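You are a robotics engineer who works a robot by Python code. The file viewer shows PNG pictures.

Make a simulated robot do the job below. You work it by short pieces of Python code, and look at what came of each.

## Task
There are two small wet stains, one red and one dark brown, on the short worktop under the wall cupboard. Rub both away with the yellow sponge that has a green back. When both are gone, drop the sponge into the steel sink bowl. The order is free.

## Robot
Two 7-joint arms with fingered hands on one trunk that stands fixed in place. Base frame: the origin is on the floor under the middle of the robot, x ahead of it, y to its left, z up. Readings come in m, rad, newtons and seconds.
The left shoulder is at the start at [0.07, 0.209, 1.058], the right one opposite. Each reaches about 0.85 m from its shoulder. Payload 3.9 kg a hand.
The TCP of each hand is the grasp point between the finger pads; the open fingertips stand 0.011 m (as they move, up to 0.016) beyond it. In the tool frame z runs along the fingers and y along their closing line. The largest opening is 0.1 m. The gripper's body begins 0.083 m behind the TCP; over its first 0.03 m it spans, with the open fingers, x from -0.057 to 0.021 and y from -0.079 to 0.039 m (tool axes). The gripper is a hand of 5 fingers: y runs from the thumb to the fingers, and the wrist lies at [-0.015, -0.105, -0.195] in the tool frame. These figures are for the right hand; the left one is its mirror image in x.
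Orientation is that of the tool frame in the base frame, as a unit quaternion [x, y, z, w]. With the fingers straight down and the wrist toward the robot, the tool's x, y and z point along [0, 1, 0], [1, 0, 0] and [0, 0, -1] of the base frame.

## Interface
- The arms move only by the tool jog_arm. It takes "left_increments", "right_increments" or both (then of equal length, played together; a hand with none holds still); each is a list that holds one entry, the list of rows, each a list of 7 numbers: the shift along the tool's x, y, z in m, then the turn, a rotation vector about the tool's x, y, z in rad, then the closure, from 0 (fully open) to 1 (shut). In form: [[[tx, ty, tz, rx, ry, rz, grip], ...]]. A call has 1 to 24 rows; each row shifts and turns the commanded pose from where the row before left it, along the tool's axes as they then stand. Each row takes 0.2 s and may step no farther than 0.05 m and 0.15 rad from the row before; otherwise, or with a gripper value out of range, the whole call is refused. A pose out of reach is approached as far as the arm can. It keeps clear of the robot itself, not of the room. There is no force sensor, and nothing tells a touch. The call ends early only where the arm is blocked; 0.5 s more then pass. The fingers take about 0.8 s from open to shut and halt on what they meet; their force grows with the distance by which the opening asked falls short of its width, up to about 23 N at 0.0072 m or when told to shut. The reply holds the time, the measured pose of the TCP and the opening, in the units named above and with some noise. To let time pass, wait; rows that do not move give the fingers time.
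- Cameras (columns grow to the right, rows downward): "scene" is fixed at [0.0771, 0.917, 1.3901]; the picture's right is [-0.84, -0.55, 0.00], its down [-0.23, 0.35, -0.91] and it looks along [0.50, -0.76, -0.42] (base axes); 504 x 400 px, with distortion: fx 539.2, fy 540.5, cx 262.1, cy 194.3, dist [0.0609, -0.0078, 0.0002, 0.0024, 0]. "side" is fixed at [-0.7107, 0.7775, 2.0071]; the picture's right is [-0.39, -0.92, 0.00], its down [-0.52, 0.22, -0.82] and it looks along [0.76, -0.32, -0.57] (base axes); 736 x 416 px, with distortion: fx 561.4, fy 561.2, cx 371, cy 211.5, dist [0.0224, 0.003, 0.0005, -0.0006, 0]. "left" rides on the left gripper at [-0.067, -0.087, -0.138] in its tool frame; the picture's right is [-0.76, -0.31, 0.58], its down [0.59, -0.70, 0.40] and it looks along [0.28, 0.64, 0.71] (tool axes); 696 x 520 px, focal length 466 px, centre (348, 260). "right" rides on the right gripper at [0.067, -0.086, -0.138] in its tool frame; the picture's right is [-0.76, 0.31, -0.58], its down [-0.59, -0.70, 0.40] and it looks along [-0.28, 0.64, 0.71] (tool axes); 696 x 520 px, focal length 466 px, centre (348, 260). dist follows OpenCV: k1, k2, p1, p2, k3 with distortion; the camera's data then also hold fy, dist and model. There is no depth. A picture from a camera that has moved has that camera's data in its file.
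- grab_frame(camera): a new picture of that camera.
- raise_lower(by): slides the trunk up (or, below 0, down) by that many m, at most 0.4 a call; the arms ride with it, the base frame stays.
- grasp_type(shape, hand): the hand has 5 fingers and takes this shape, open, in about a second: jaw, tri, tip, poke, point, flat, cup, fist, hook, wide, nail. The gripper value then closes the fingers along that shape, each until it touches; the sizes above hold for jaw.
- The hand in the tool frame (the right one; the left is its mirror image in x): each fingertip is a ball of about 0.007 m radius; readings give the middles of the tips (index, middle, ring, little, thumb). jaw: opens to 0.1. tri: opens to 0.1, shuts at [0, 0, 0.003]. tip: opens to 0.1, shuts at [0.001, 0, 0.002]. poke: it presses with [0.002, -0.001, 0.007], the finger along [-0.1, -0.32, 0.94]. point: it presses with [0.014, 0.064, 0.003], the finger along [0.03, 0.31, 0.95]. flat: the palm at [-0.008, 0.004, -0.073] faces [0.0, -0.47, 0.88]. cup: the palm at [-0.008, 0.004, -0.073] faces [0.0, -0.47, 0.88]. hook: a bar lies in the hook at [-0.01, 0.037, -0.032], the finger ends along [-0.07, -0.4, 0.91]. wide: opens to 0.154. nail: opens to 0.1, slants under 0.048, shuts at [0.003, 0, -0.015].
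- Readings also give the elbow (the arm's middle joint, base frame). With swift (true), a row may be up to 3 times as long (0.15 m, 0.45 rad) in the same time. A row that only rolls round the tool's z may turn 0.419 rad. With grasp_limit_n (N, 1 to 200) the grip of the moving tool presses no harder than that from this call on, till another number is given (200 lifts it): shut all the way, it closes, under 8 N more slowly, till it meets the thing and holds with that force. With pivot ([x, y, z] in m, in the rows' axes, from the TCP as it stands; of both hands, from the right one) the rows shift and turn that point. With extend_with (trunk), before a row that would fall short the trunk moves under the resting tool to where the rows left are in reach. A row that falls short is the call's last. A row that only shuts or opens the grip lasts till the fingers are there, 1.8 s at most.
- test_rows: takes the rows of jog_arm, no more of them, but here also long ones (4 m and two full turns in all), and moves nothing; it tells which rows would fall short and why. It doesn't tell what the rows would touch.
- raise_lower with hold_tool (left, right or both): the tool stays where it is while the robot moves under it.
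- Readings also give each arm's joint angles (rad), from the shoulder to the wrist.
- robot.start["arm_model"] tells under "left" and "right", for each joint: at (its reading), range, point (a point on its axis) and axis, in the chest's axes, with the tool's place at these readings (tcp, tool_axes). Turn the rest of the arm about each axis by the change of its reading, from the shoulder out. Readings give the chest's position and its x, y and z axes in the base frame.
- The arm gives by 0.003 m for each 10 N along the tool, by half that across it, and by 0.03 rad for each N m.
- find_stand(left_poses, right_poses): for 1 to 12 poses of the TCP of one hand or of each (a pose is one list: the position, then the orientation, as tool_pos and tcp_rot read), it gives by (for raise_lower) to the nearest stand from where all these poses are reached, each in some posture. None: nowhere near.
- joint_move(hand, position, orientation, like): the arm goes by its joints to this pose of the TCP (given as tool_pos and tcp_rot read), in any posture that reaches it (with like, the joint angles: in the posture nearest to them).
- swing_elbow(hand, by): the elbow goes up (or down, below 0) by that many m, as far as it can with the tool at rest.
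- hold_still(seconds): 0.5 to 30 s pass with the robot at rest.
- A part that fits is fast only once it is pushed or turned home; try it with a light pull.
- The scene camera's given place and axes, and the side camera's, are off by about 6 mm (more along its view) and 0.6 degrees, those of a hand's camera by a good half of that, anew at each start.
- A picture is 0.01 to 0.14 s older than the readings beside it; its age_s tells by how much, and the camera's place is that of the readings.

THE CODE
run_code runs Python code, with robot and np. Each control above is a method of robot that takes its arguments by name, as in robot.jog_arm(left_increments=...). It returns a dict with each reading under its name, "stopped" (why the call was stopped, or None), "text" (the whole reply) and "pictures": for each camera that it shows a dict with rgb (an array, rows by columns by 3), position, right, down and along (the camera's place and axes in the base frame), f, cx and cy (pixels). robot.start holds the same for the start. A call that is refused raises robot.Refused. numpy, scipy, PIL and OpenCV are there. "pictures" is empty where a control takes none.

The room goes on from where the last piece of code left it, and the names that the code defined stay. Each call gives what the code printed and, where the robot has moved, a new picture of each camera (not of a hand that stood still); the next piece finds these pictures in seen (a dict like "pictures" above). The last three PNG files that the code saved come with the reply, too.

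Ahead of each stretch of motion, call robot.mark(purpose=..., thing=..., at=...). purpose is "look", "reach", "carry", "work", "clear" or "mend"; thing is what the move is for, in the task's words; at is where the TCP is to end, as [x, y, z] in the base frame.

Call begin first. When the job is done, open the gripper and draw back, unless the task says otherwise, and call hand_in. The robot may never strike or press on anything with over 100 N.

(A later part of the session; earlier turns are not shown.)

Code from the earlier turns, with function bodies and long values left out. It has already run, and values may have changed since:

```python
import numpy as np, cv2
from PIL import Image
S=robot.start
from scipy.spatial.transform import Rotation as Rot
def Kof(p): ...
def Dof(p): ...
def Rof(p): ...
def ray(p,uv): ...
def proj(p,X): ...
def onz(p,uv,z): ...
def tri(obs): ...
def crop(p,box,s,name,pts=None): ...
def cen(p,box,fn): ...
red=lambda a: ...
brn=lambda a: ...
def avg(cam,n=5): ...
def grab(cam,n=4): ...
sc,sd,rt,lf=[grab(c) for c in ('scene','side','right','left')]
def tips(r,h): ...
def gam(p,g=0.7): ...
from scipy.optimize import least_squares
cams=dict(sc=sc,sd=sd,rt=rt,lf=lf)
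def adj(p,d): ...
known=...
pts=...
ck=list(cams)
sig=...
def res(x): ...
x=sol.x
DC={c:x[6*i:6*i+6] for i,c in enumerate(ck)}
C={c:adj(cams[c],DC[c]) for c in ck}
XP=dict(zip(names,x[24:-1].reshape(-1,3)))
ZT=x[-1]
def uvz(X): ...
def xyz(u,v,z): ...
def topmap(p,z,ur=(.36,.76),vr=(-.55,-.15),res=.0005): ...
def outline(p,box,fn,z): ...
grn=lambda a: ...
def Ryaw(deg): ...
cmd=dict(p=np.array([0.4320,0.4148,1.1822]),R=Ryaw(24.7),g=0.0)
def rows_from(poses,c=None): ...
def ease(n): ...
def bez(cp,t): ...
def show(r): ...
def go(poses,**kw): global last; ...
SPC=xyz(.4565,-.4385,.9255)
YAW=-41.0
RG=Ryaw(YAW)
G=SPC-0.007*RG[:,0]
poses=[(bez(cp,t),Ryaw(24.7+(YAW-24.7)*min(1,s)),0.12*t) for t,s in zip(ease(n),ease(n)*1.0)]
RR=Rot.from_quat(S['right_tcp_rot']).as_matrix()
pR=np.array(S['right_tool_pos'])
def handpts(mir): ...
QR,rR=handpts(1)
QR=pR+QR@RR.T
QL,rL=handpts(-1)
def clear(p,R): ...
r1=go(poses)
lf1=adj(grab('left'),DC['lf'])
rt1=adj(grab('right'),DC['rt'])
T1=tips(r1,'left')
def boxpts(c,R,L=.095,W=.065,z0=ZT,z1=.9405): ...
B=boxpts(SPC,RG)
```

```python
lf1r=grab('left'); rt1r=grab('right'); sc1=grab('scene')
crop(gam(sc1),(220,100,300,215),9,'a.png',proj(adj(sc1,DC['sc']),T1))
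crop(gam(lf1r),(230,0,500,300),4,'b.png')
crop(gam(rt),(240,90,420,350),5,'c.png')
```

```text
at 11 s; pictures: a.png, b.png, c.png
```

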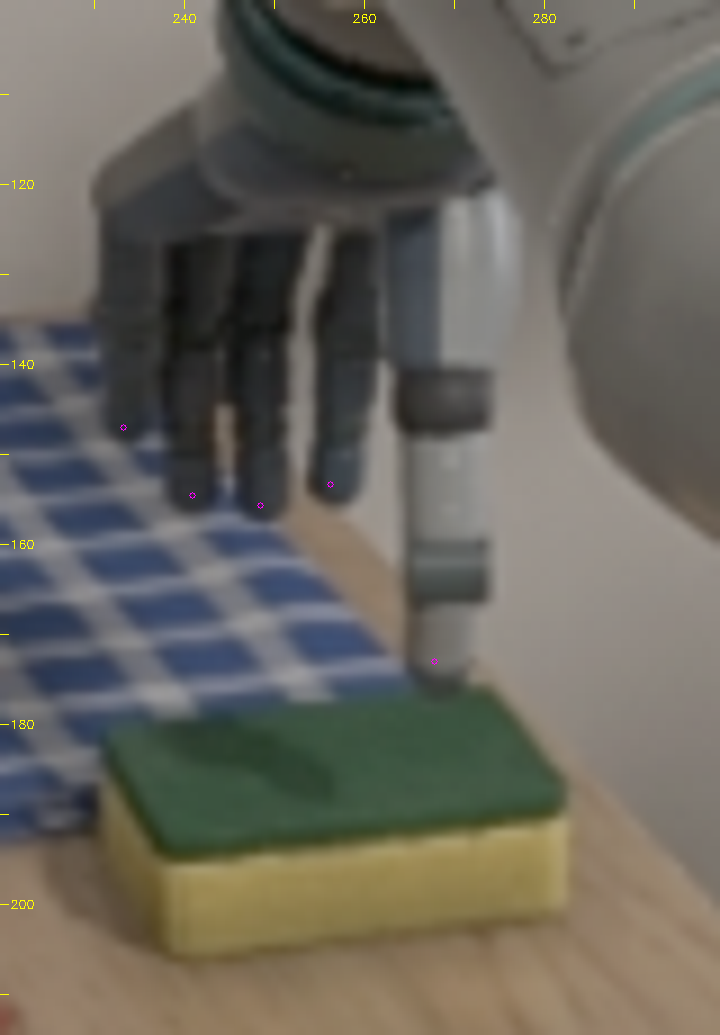

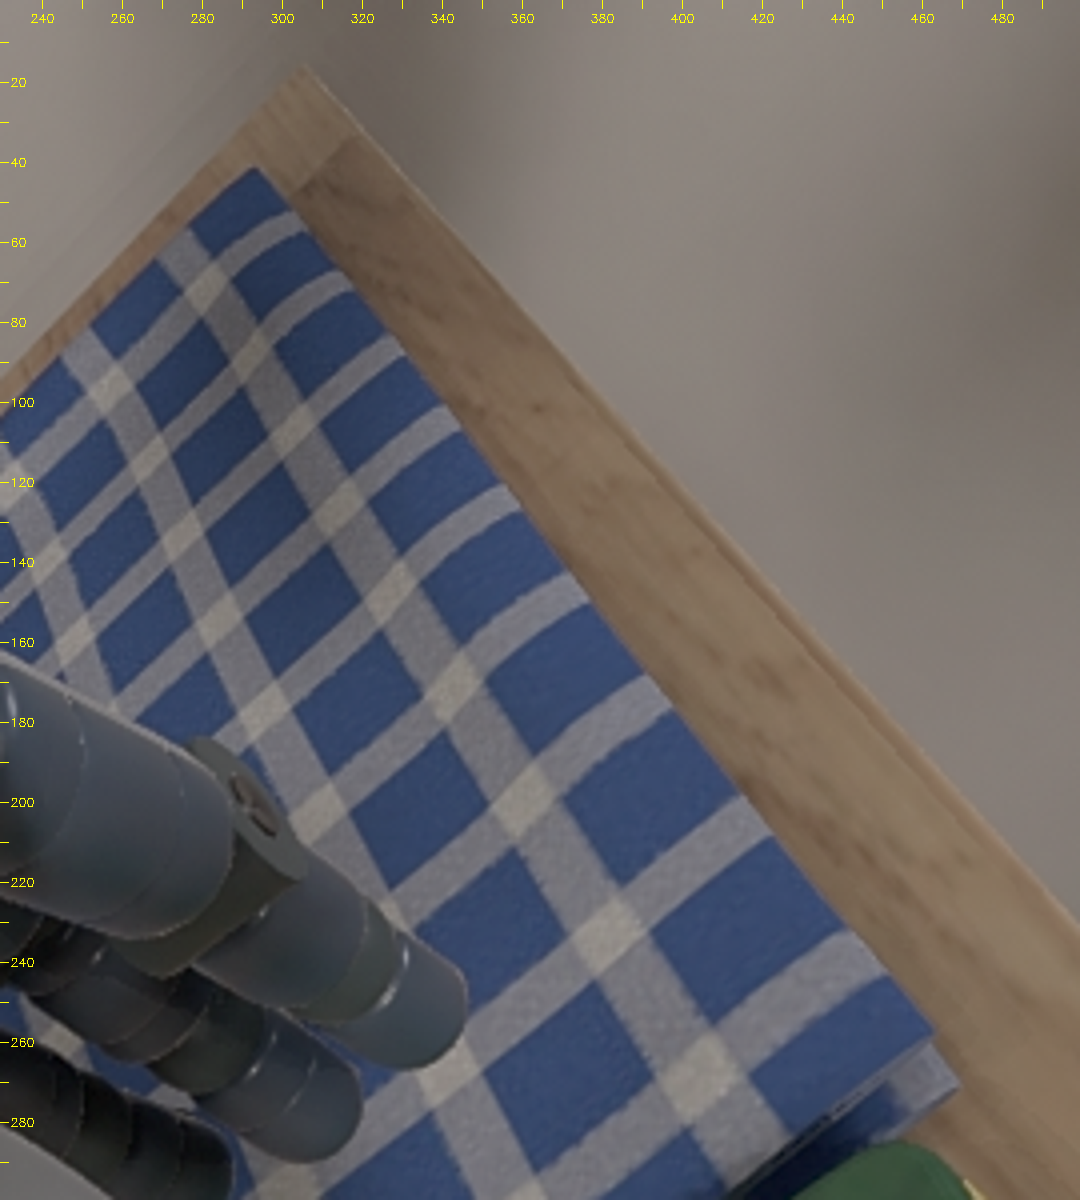

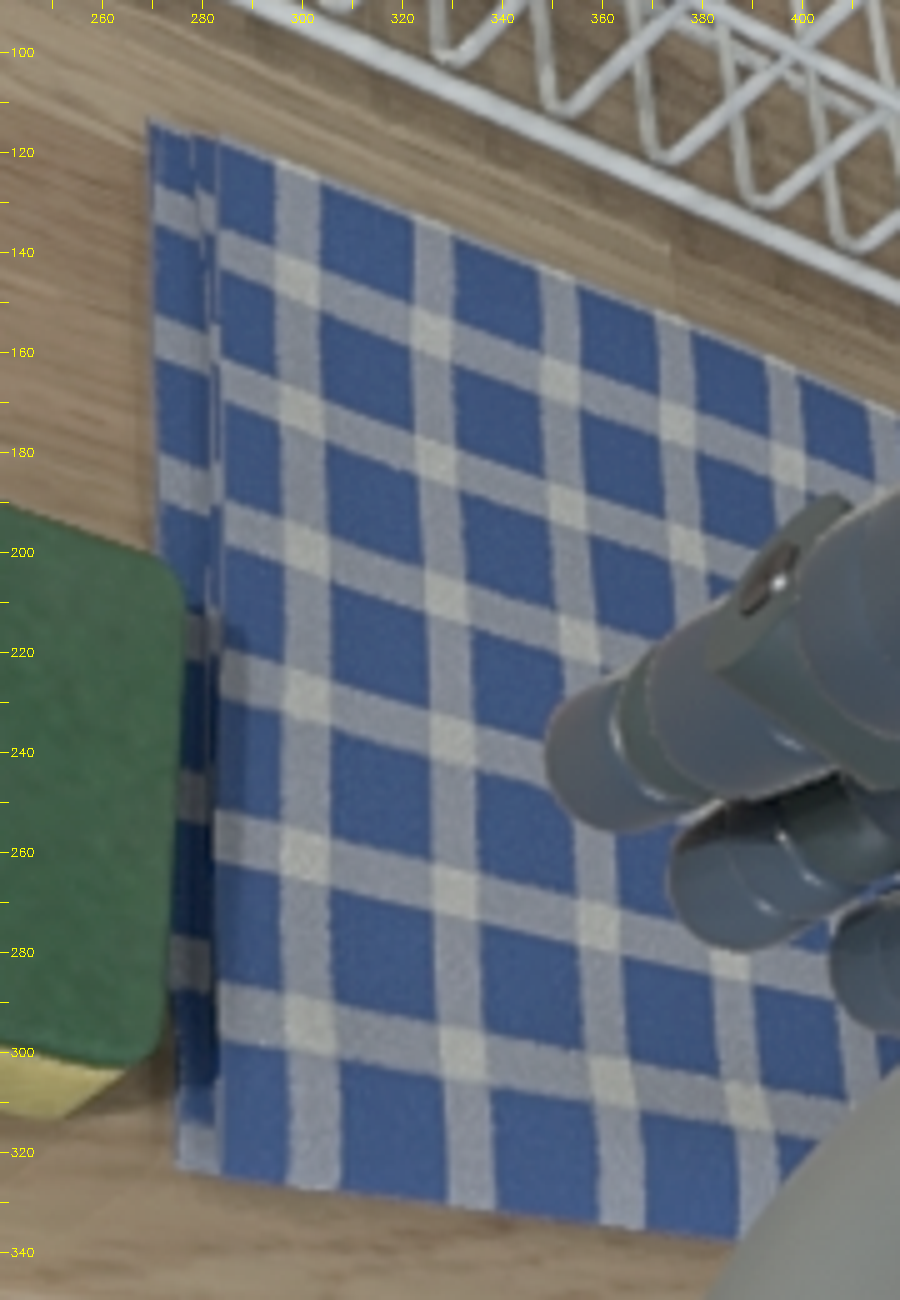

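```python
cams['l1']=lf1r
par=dict(sc=0,sd=1,rt=2,lf=3,l1=3)
known+= [('sc',T1[0],(256.8,152.7)),('sc',T1[1],(248.7,154.5)),('sc',T1[2],(240.8,153.8)),('sc',T1[3],(233.5,145.7)),('sc',T1[4],(268.3,173)),
 ('rt',T1[0],(323,247.5)),('rt',T1[1],(321,230)),('rt',T1[4],(189.5,199.5)),('l1',T1[0],(331.5,251.7)),('l1',T1[1],(305,275.5))]
pts['tow2']=[('sd',(421.5,220)),('rt',(274.5,323)),('l1',(469.5,270.5))]
pts.update(tA=[('l1',(405,269)),('rt',(301.5,295.5))],tB=[('l1',(381,233)),('rt',(332,300.5))],tC=[('l1',(360,199)),('rt',(362,306))],tD=[('l1',(343,171)),('rt',(389,311))],
 tE=[('l1',(360,305)),('rt',(300,261))],tF=[('l1',(316,339)),('rt',(300.5,229.5))],tow3=[('l1',(293,41)),('sc',(231.7,135.5))],cc=[('l1',(306,15.5)),('sd',(444,167))])
pts['nearL'].append(('l1',(541,407))); pts['nearR'].append(('l1',(459,276)))
names=list(pts); X0=np.array([tri([(cams[c],uv) for c,uv in pts[n]])[0] for n in names])
def res(x):
    C={c:adj(cams[c],x[6*i:6*i+6]) for c,i in par.items()}
    X=x[24:-1].reshape(-1,3); zt=x[-1]; o=[]
    for i,c in enumerate(ck): o+=list(x[6*i:6*i+6]/sig[c])
    for c,Xk,uv in known: o+=list((proj(C[c],Xk)[0]-uv)/(2.5 if c in('rt','lf','l1') else 1.0))
    for n,Xi in zip(names,X):
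        for c,uv in pts[n]: o+=list((proj(C[c],Xi)[0]-uv)/(1.5 if c in('rt','lf','l1') else .7))
    for n,dz in (('red',.0005),('brown',.0003),('tow1',.001),('tow2',.001),('sinkFR',.002),('sinkBR',.002),('cc',0)): o.append((X[names.index(n)][2]-zt-dz)/.001)
    return np.array(o)
sol=least_squares(res,np.r_[x[:24],X0.ravel(),.91],loss='soft_l1')
x=sol.x; print('zt',x[-1],'rms',np.sqrt(np.mean(sol.fun**2)), 'sd zt',np.sqrt(np.linalg.inv(sol.jac.T@sol.jac)[-1,-1]))
DC={c:x[6*i:6*i+6] for i,c in enumerate(ck)}
C={c:adj(cams[c],x[6*i:6*i+6]) for c,i in par.items()}
for c in ck: print(c,DC[c][:3],np.degrees(DC[c][3:]))
XP=dict(zip(names,x[24:-1].reshape(-1,3))); ZT=x[-1]
for n in names: print(n,uvz(XP[n]))
print('sponge',uvz(np.mean([XP[n] for n in('farL','nearL','farR','nearR')],0)))
```

```text
zt 0.9092722113964821 rms 0.46914924398894425 sd zt 0.0013723464931979603
sc [ 0.0023  0.0056 -0.0027] [ 0.073  -0.1393 -0.2435]
sd [ 0.001  -0.0016  0.0007] [ 0.1291  0.0601 -0.2283]
rt [ 0.0029 -0.0009  0.0009] [-0.0351  0.0834  0.0215]
lf [-0.0015  0.0006  0.0028] [-0.0835  0.0297 -0.0146]
red [ 0.5713 -0.3956  0.9098]
brown [ 0.4704 -0.3154  0.9095]
tow1 [ 0.6353 -0.4797  0.9106]
tow2 [ 0.4051 -0.4851  0.9102]
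farL [ 0.5057 -0.4066  0.9426]
nearL [ 0.4116 -0.401   0.9418]
nearR [ 0.4085 -0.4671  0.9403]
farR [ 0.5038 -0.4718  0.9405]
hole [ 0.8653 -0.2776  0.9244]
drain [0.7228 0.0264 0.7401]
foot [ 0.6709 -0.4215  0.9125]
footB [ 0.9456 -0.4146  0.9204]
footC [ 0.9545 -0.7758  0.9131]
rackTR [ 0.6572 -0.7964  1.0314]
brushH [ 0.6503 -0.2809  0.9384]
spout [0.7377 0.0242 1.1116]
sinkFR [ 0.4759 -0.2361  0.9116]
sinkBR [ 0.9688 -0.2366  0.9109]
tA [ 0.4344 -0.5124  0.9102]
tB [ 0.4351 -0.5455  0.9108]
tC [ 0.4347 -0.5797  0.9126]
tD [ 0.4346 -0.6139  0.9127]
tE [ 0.4692 -0.5121  0.9103]
tF [ 0.5098 -0.5191  0.9018]
tow3 [ 0.4079 -0.7987  0.9212]
cc [ 0.3834 -0.8481  0.9092]
sponge [ 0.4574 -0.4366  0.9413]
at 11 s; pictures: none, as the robot has not moved
```

```python
G=xyz(.4503,-.4372,.933)
robot.mark(purpose="reach",thing="yellow sponge",at=G.tolist())
p0=cmd['p'].copy()
poses=[(p0+(G-p0)*t,RG,.12) for t in ease(5)]+[(G,RG,1.0)]
r2=go(poses)
rt2=adj(grab('right',2),DC['rt']); crop(gam(rt2),(100,120,400,360),4,'a.png')
sc2=adj(grab('scene',2),DC['sc']); crop(gam(sc2),(190,130,310,240),8,'b.png')
```

```text
stopped None t 14.1
pos [0.6218 0.0843 0.9337] uvz [ 0.45   -0.4373  0.9337] err [-0.0001 -0.0003  0.0007] rot err deg [ 0.      0.     -0.0301]
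w 0.0589 tips [[-0.0061, 0.0298, 0.0034], [0.0109, 0.0357, 0.0045], [0.0267, 0.0385, 0.0009], [0.0428, 0.0387, -0.014], [0.0004, -0.0418, 0.0029]]
q [1.854, 0.744, 1.388, 1.55, -1.121, -1.103, 0.389] elbow [0.2961, 0.3808, 1.1167] chest [0.0004, -0.0004, 1.0583] right [0.5182, 0.0005, 1.1086]
at 14 s; pictures: scene, left, side, a.png, b.png
```

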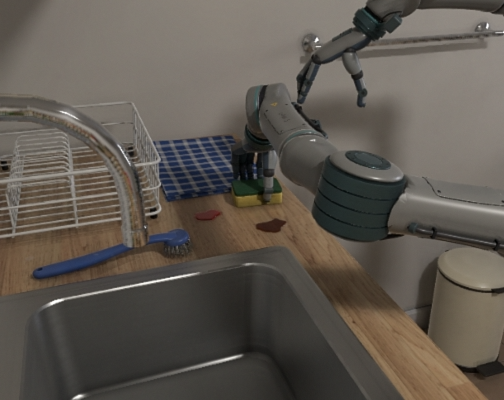

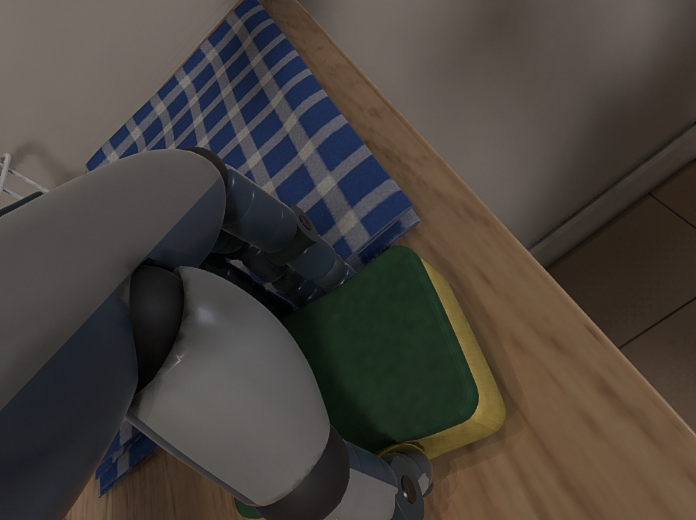

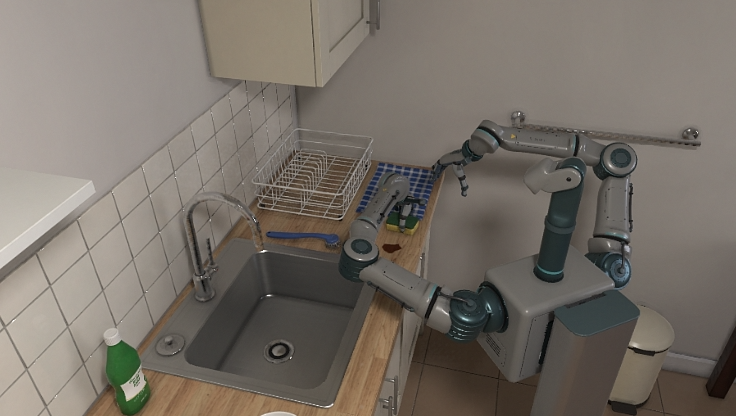

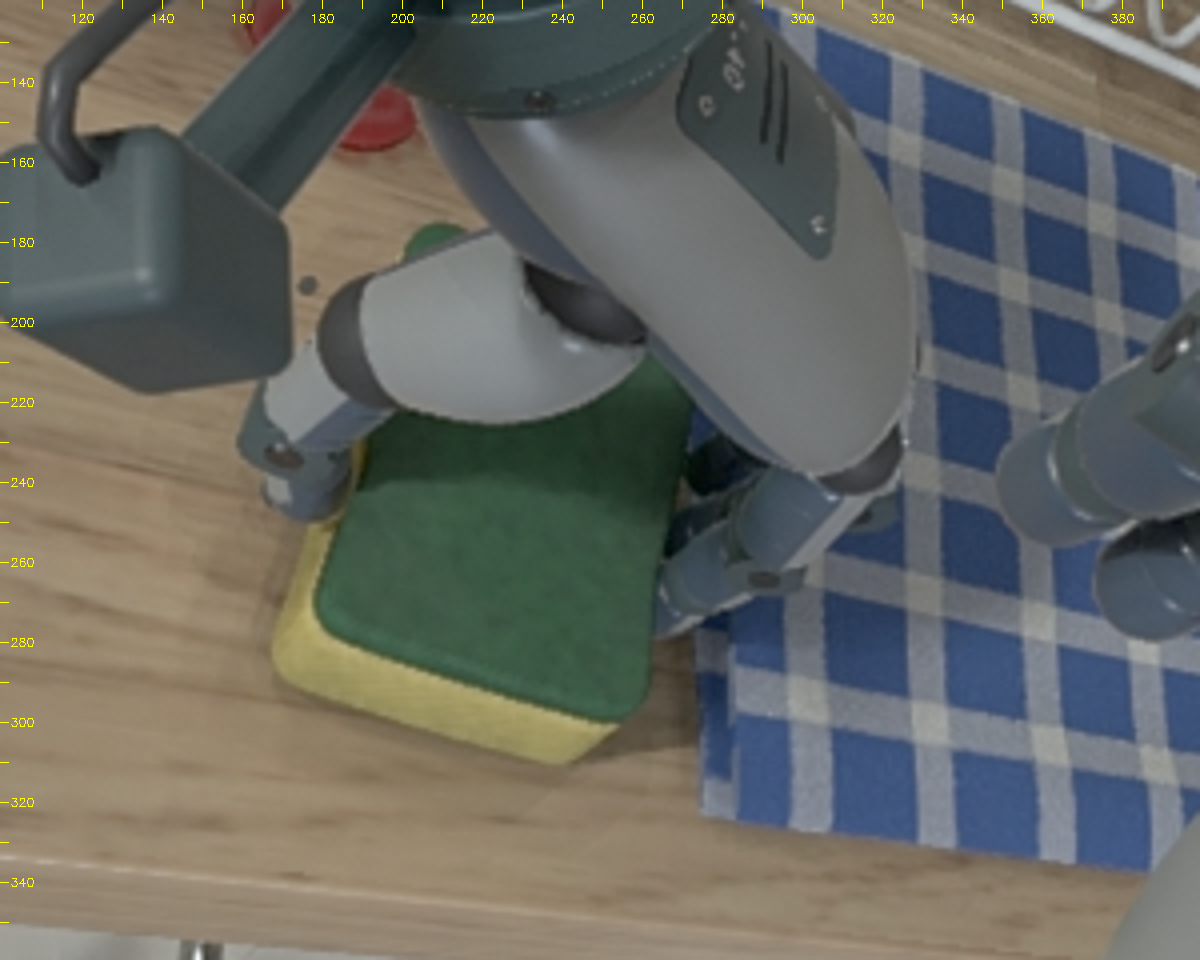

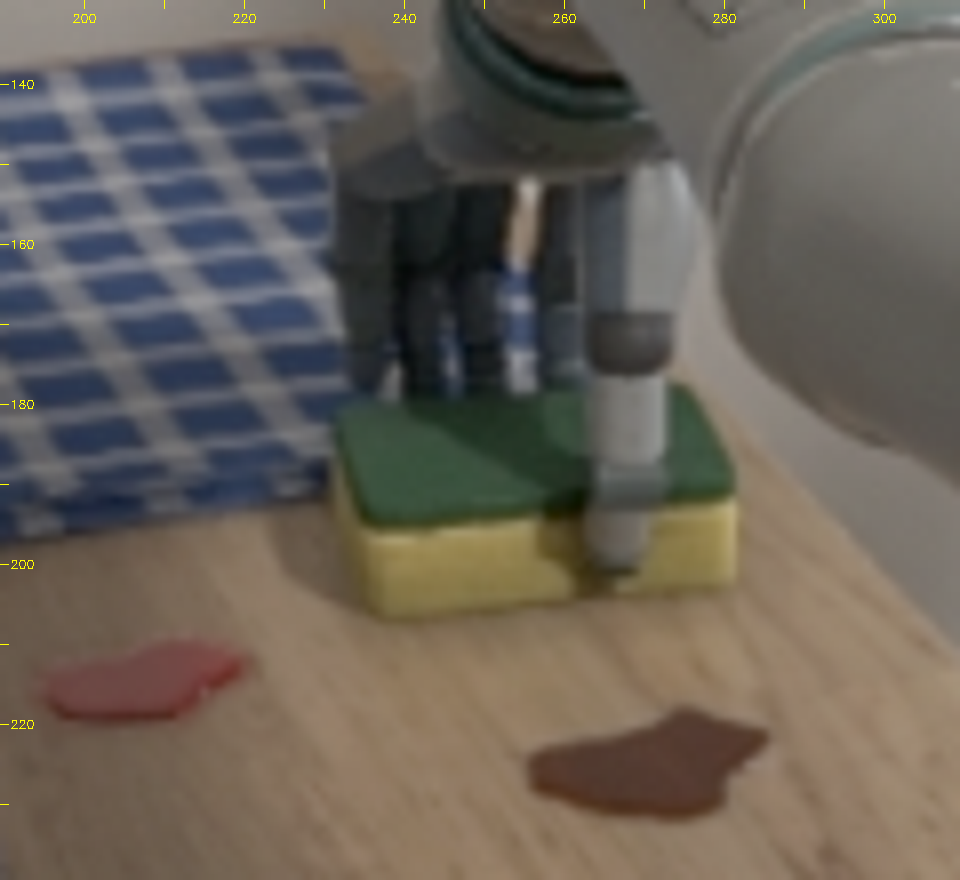

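```python
lf2=adj(grab('left',3),DC['lf'])
Image.fromarray(np.hstack([topmap(gam(lf2),.941,(.36,.56),(-.55,-.35),.0003),topmap(gam(rt2),.941,(.36,.56),(-.55,-.35),.0003)])).save('c.png')
o=outline(rt2,(170,220,275,305),grn,.941); print(cv2.minAreaRect((o[:,:2]*1000).astype(np.float32)))
```

```text
((450.0793762207031, -433.11578369140625), (65.71126556396484, 80.51647186279297), 78.80325317382812)
at 14 s; pictures: c.png
```

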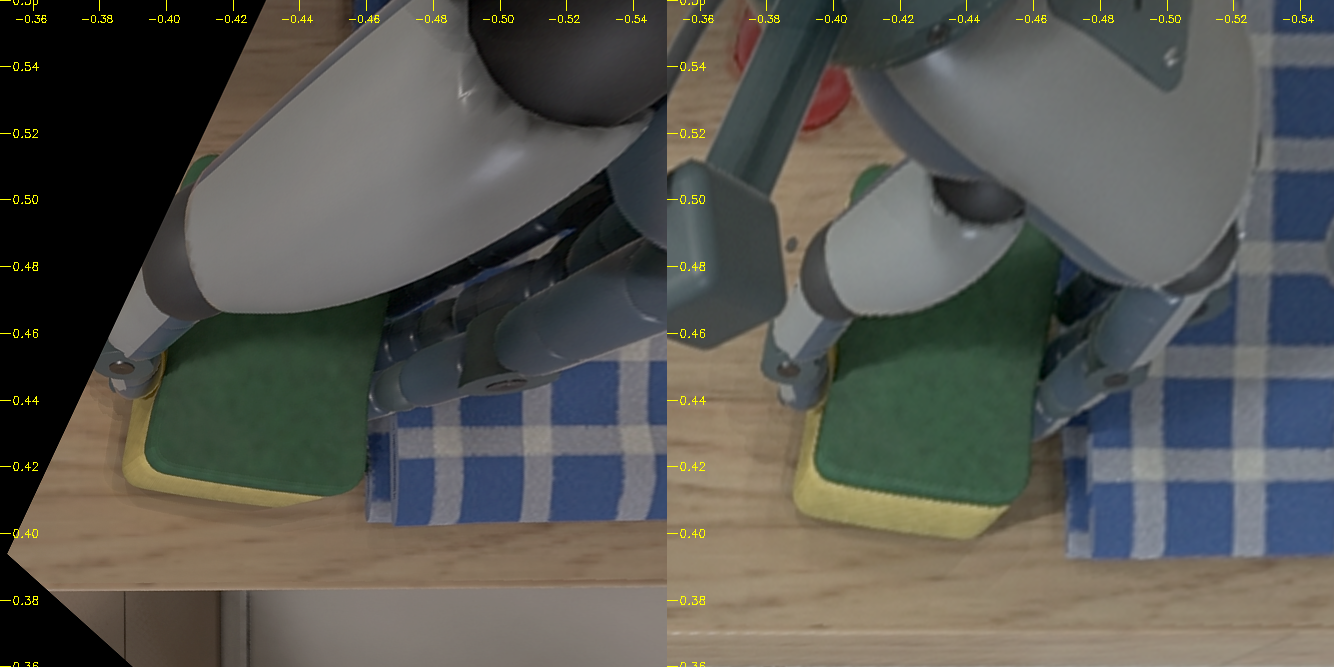

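```python
YW=-31.0; RW=Ryaw(YW); OFF=np.array([.0083,.0045])
ZW=0.9295
red_c=np.array([.5705,-.3965])-OFF
st=xyz(red_c[0]-.002,red_c[1]-.026,ZW)
robot.mark(purpose="carry",thing="sponge to the red stain",at=st.tolist())
p0=cmd['p'].copy()
cp=[p0,p0+[0,0,.028],st+[0,0,.03],st]
n=8
poses=[(bez(cp,t),Ryaw(YAW+(YW-YAW)*np.clip((t-.05)/.8,0,1)),1.0) for t in ease(n)]
print(np.array([uvz(p[0]) for p in poses]))
r3=go(poses)
def look(name_r='a.png',name_s='b.png',n=2):
    global rtN,scN
    rtN=adj(grab('right',n),DC['rt']); scN=adj(grab('scene',n),DC['sc'])
    crop(gam(rtN),(0,20,330,330),3,name_r); crop(gam(scN),(150,160,320,260),7,name_s)
look()
```

```text
[[ 0.4509 -0.4371  0.9364]
 [ 0.4575 -0.4365  0.944 ]
 [ 0.4763 -0.4348  0.9507]
 [ 0.5052 -0.4321  0.953 ]
 [ 0.5342 -0.4294  0.9494]
 [ 0.553  -0.4277  0.9415]
 [ 0.5596 -0.4271  0.9332]
 [ 0.5602 -0.427   0.9295]]
stopped None t 16.2
pos [0.6818 0.1763 0.9311] uvz [ 0.5594 -0.4277  0.9311] err [ 0.0001 -0.0011  0.0016] rot err deg [-0.1995 -0.1129  0.1784]
w 0.0348 tips [[-0.0067, 0.0179, 0.004], [0.011, 0.0132, 0.0054], [0.0281, 0.012, 0.0007], [0.0418, 0.0239, -0.0113], [-0.002, -0.0414, 0.0042]]
q [1.829, 0.759, 1.37, 1.297, -1.065, -1.117, 0.276] elbow [0.294, 0.3881, 1.1101] chest [0.0001, -0.0006, 1.0578] right [0.5179, 0.0004, 1.1087]
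at 17 s; pictures: scene, left, side, a.png, b.png
```

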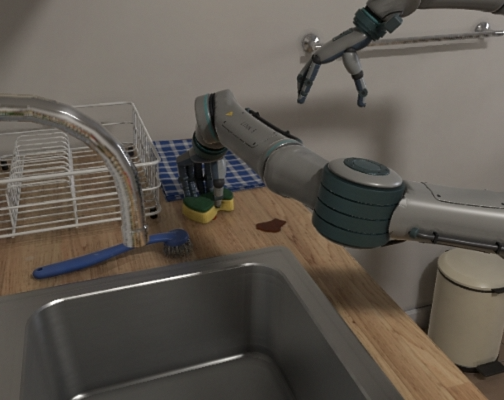

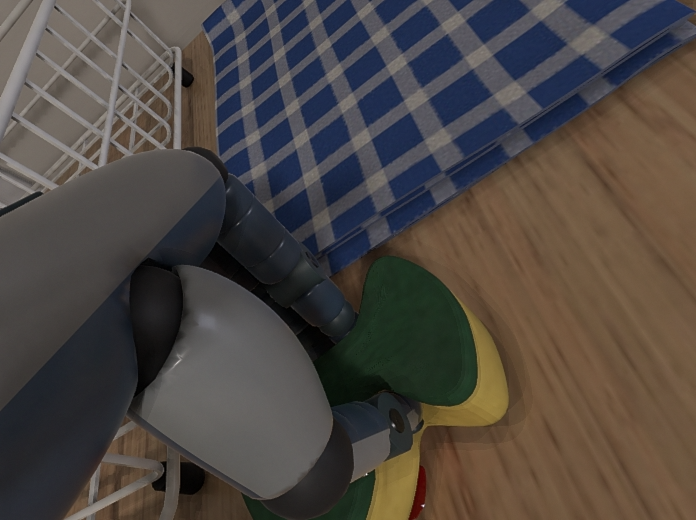

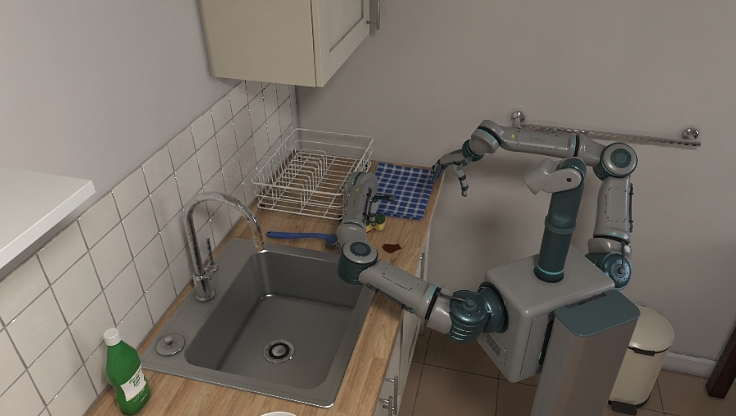

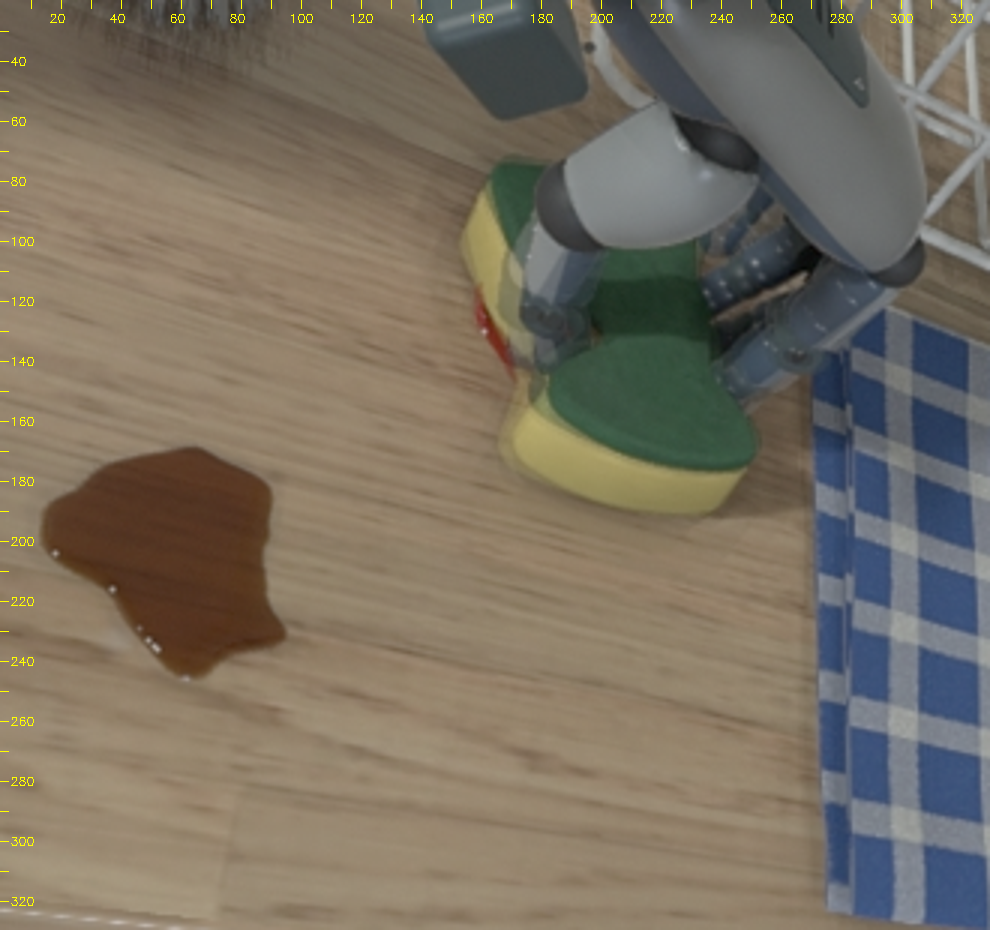

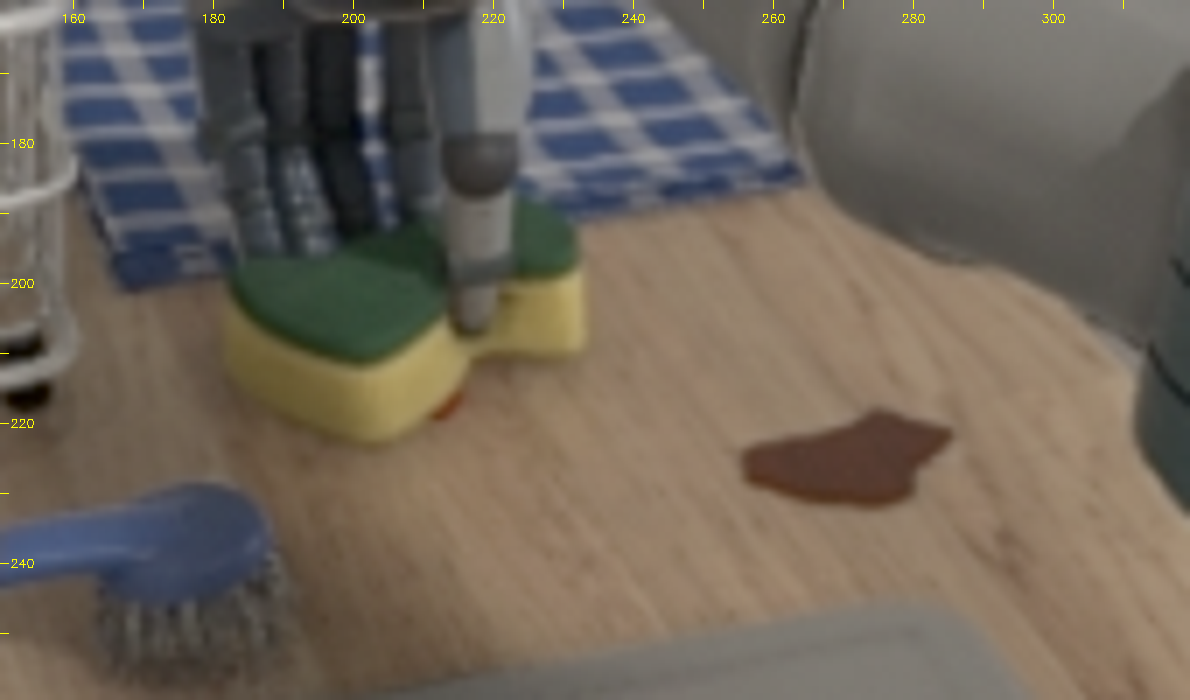

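```python
import time; time.sleep(1.0)
look(n=3)
lfN=adj(grab('left',2),DC['lf']); crop(gam(lfN),(220,200,560,520),3,'c.png')
print(robot.test_rows(left_increments=[[[0,0,0,0,0,0,1]]])['text'])
```

```text
every row is in reach
left fingertips at the last pose, as now bent (base frame): [[0.683, 0.169, 0.928], [0.689, 0.188, 0.924], [0.699, 0.2, 0.928], [0.705, 0.212, 0.942], [0.659, 0.183, 0.926]]
at 21 s; pictures: scene, left, side, a.png, b.png, c.png
```

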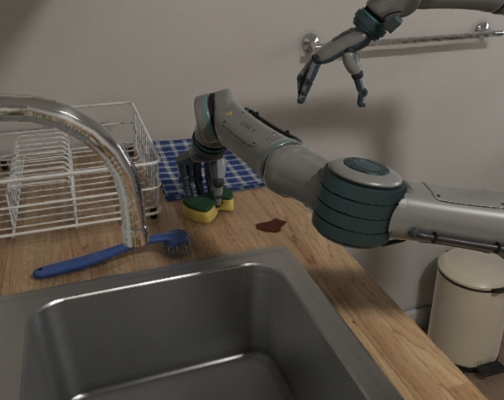

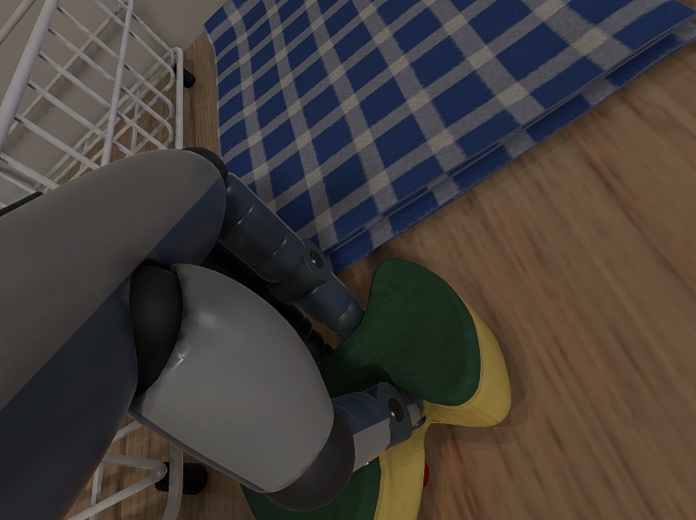

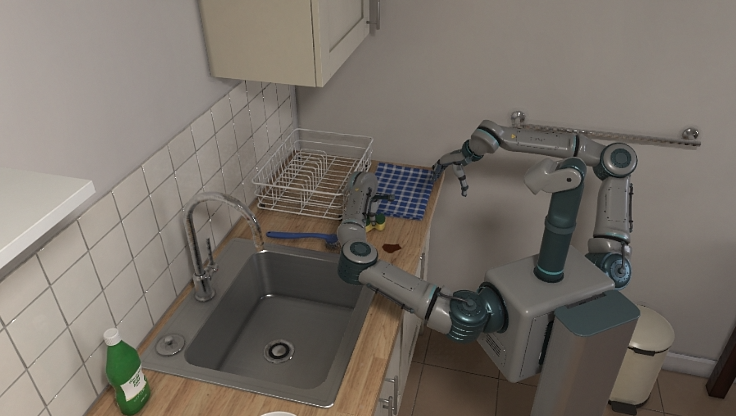

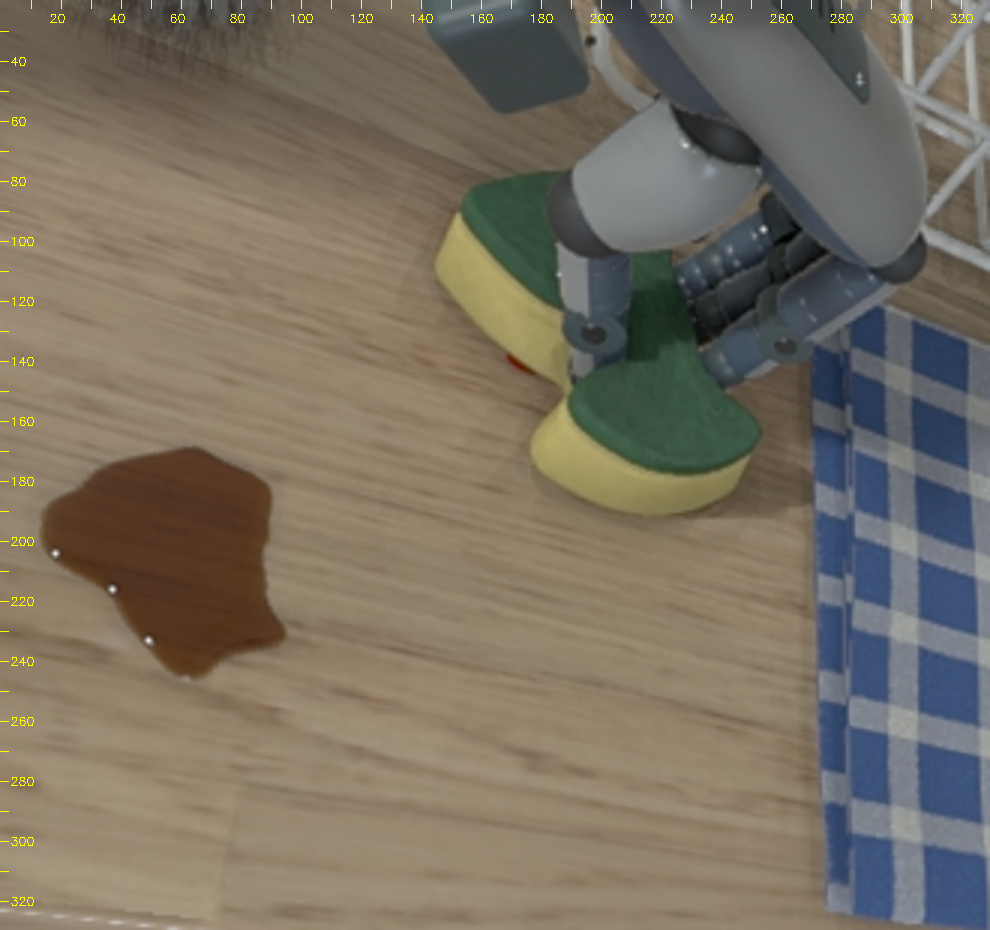

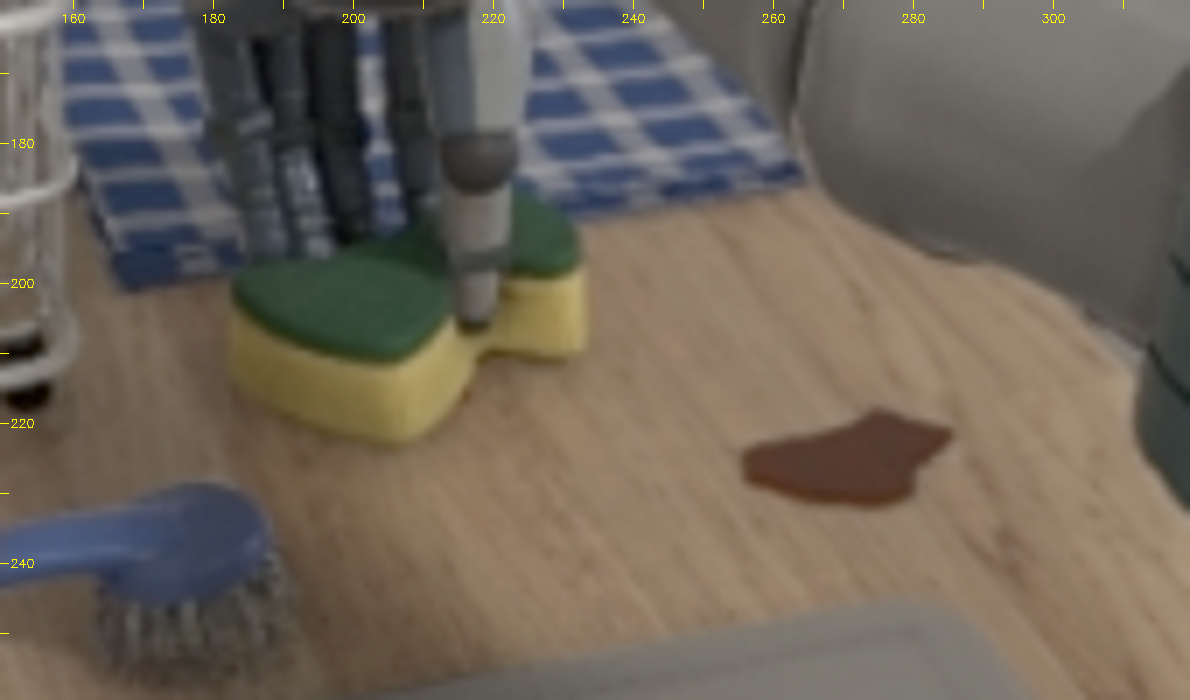

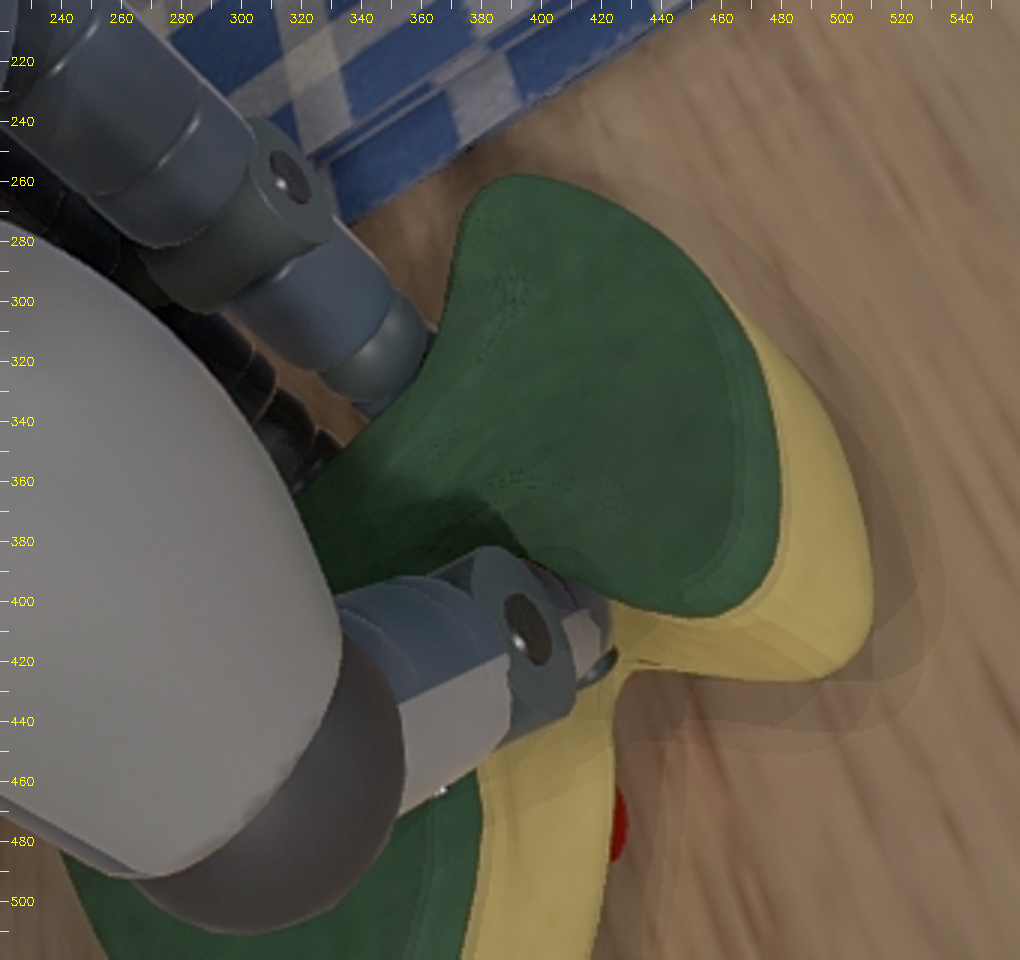

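```python
GR=0.70; ZW=0.9285
def rub(uc,vc,av,au,ncyc,z,g,R,per=6,ph=0):
    o=[]
    for k in range(1,int(round(ncyc*per))+1):
        a=2*np.pi*k/per+ph
        o.append((xyz(uc+au*np.sin(a),vc-av*np.cos(a),z),R,g))
    return o
poses=rub(.560,-.403,.027,.008,4,ZW,GR,RW)
robot.mark(purpose="work",thing="rub the red stain",at=poses[-1][0].tolist())
r4=go(poses)
look(n=2)
```

```text
stopped None t 25.8
pos [0.682  0.1734 0.9322] uvz [ 0.5573 -0.4297  0.9322] err [-0.0019 -0.002   0.0037] rot err deg [0.     0.     0.0222]
w 0.0298 tips [[-0.0058, 0.0228, 0.004], [0.0118, 0.0238, 0.0036], [0.0279, 0.0204, 0.0011], [0.042, 0.0196, -0.0108], [-0.0005, -0.0294, 0.005]]
q [1.822, 0.75, 1.379, 1.285, -1.065, -1.126, 0.278] elbow [0.2972, 0.384, 1.11] chest [0.0, 0.0006, 1.0572] right [0.5172, 0.0006, 1.1082]
at 26 s; pictures: scene, left, side, a.png, b.png
```

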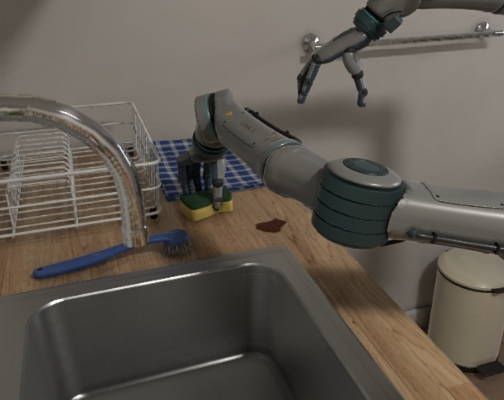

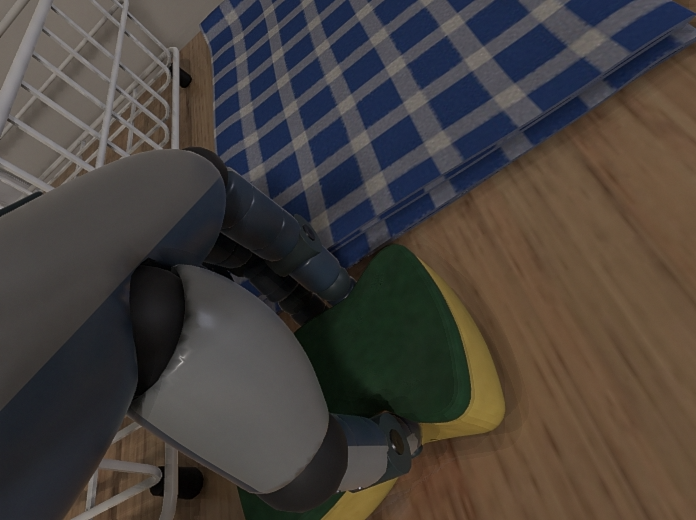

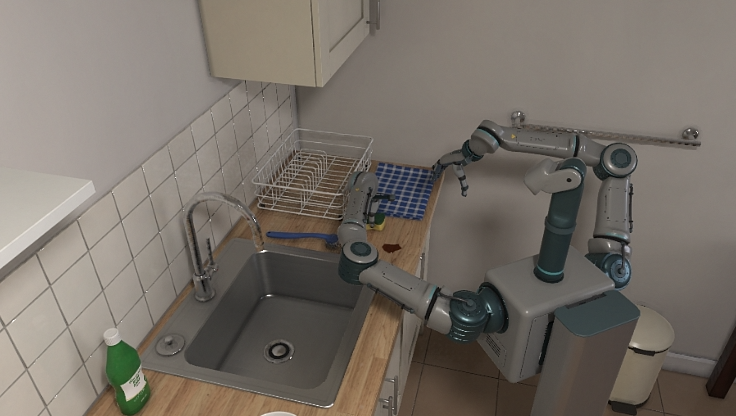

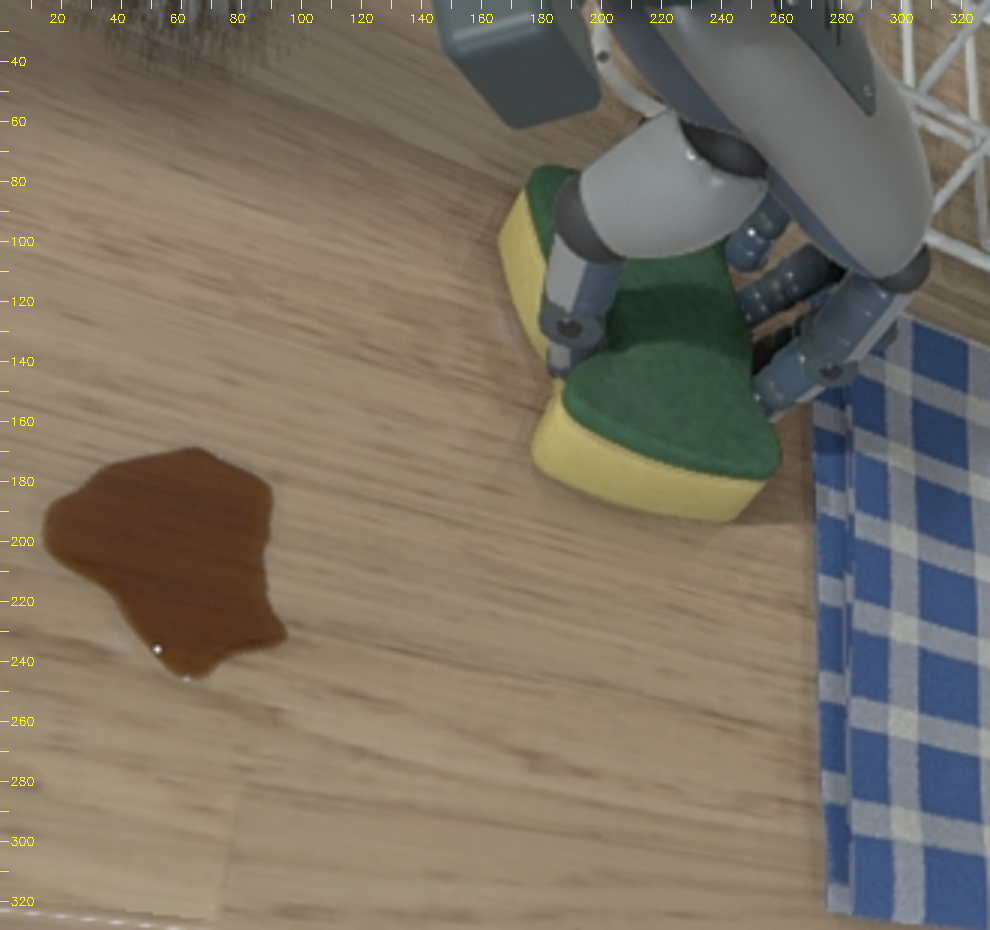

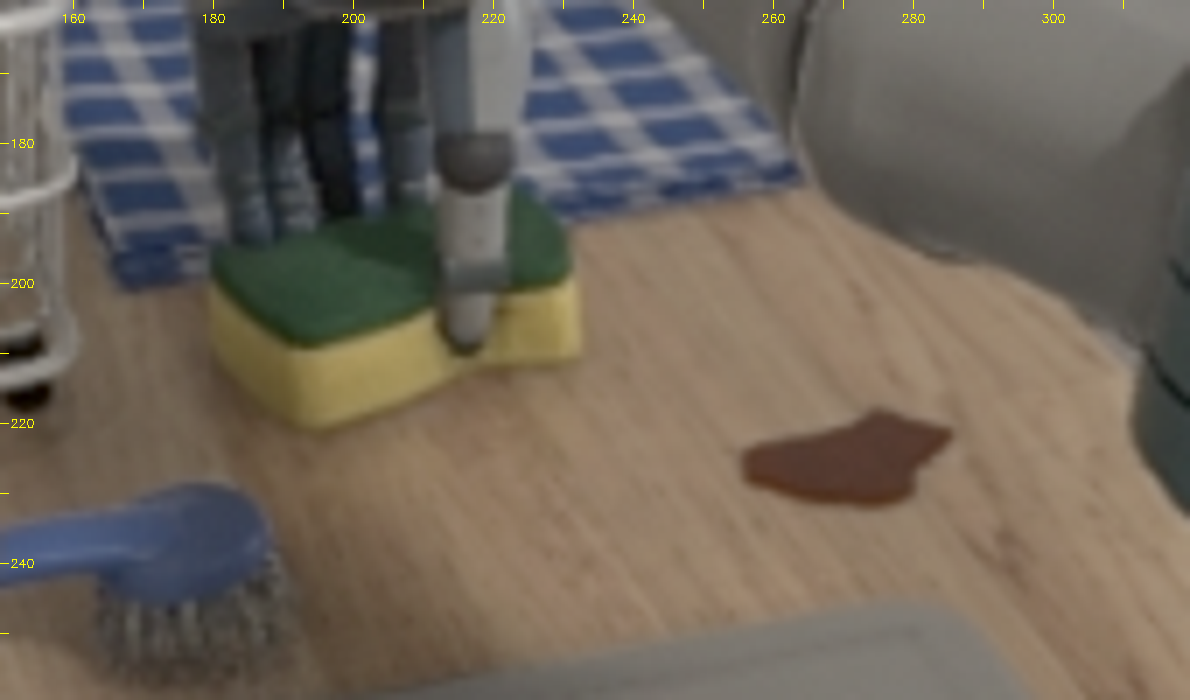

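```python
UR,VR=(.40,.66),(-.50,-.24)
def tm(p): return topmap(p,ZT,UR,VR,.0005)
ref=tm(C['rt'])
def chroma(im):
    a=cv2.GaussianBlur(im.astype(np.float32),(0,0),2)+1
    return np.log(a[...,0]/a[...,1]),np.log(a[...,2]/a[...,1])
def cmp(p,name,ref=ref):
    im=tm(p); a,b_=chroma(im); a0,b0=chroma(ref)
    d=a-a0; d-=np.median(d)
    v=np.clip(128+d*1500,0,255).astype(np.uint8)
    w=np.clip(128+(a-np.median(a))*1000,0,255).astype(np.uint8)
    g=lambda z:(255*(z/255.)**.7).astype(np.uint8)
    Image.fromarray(np.vstack([np.hstack([g(ref),g(im)]),np.hstack([np.dstack([v]*3),np.dstack([w]*3)])])).save(name)
rtN=adj(grab('right',6),DC['rt']); cmp(rtN,'a.png')
lfN=adj(grab('left',4),DC['lf']); cmp(lfN,'b.png')
```

```text
at 26 s; pictures: a.png, b.png
```

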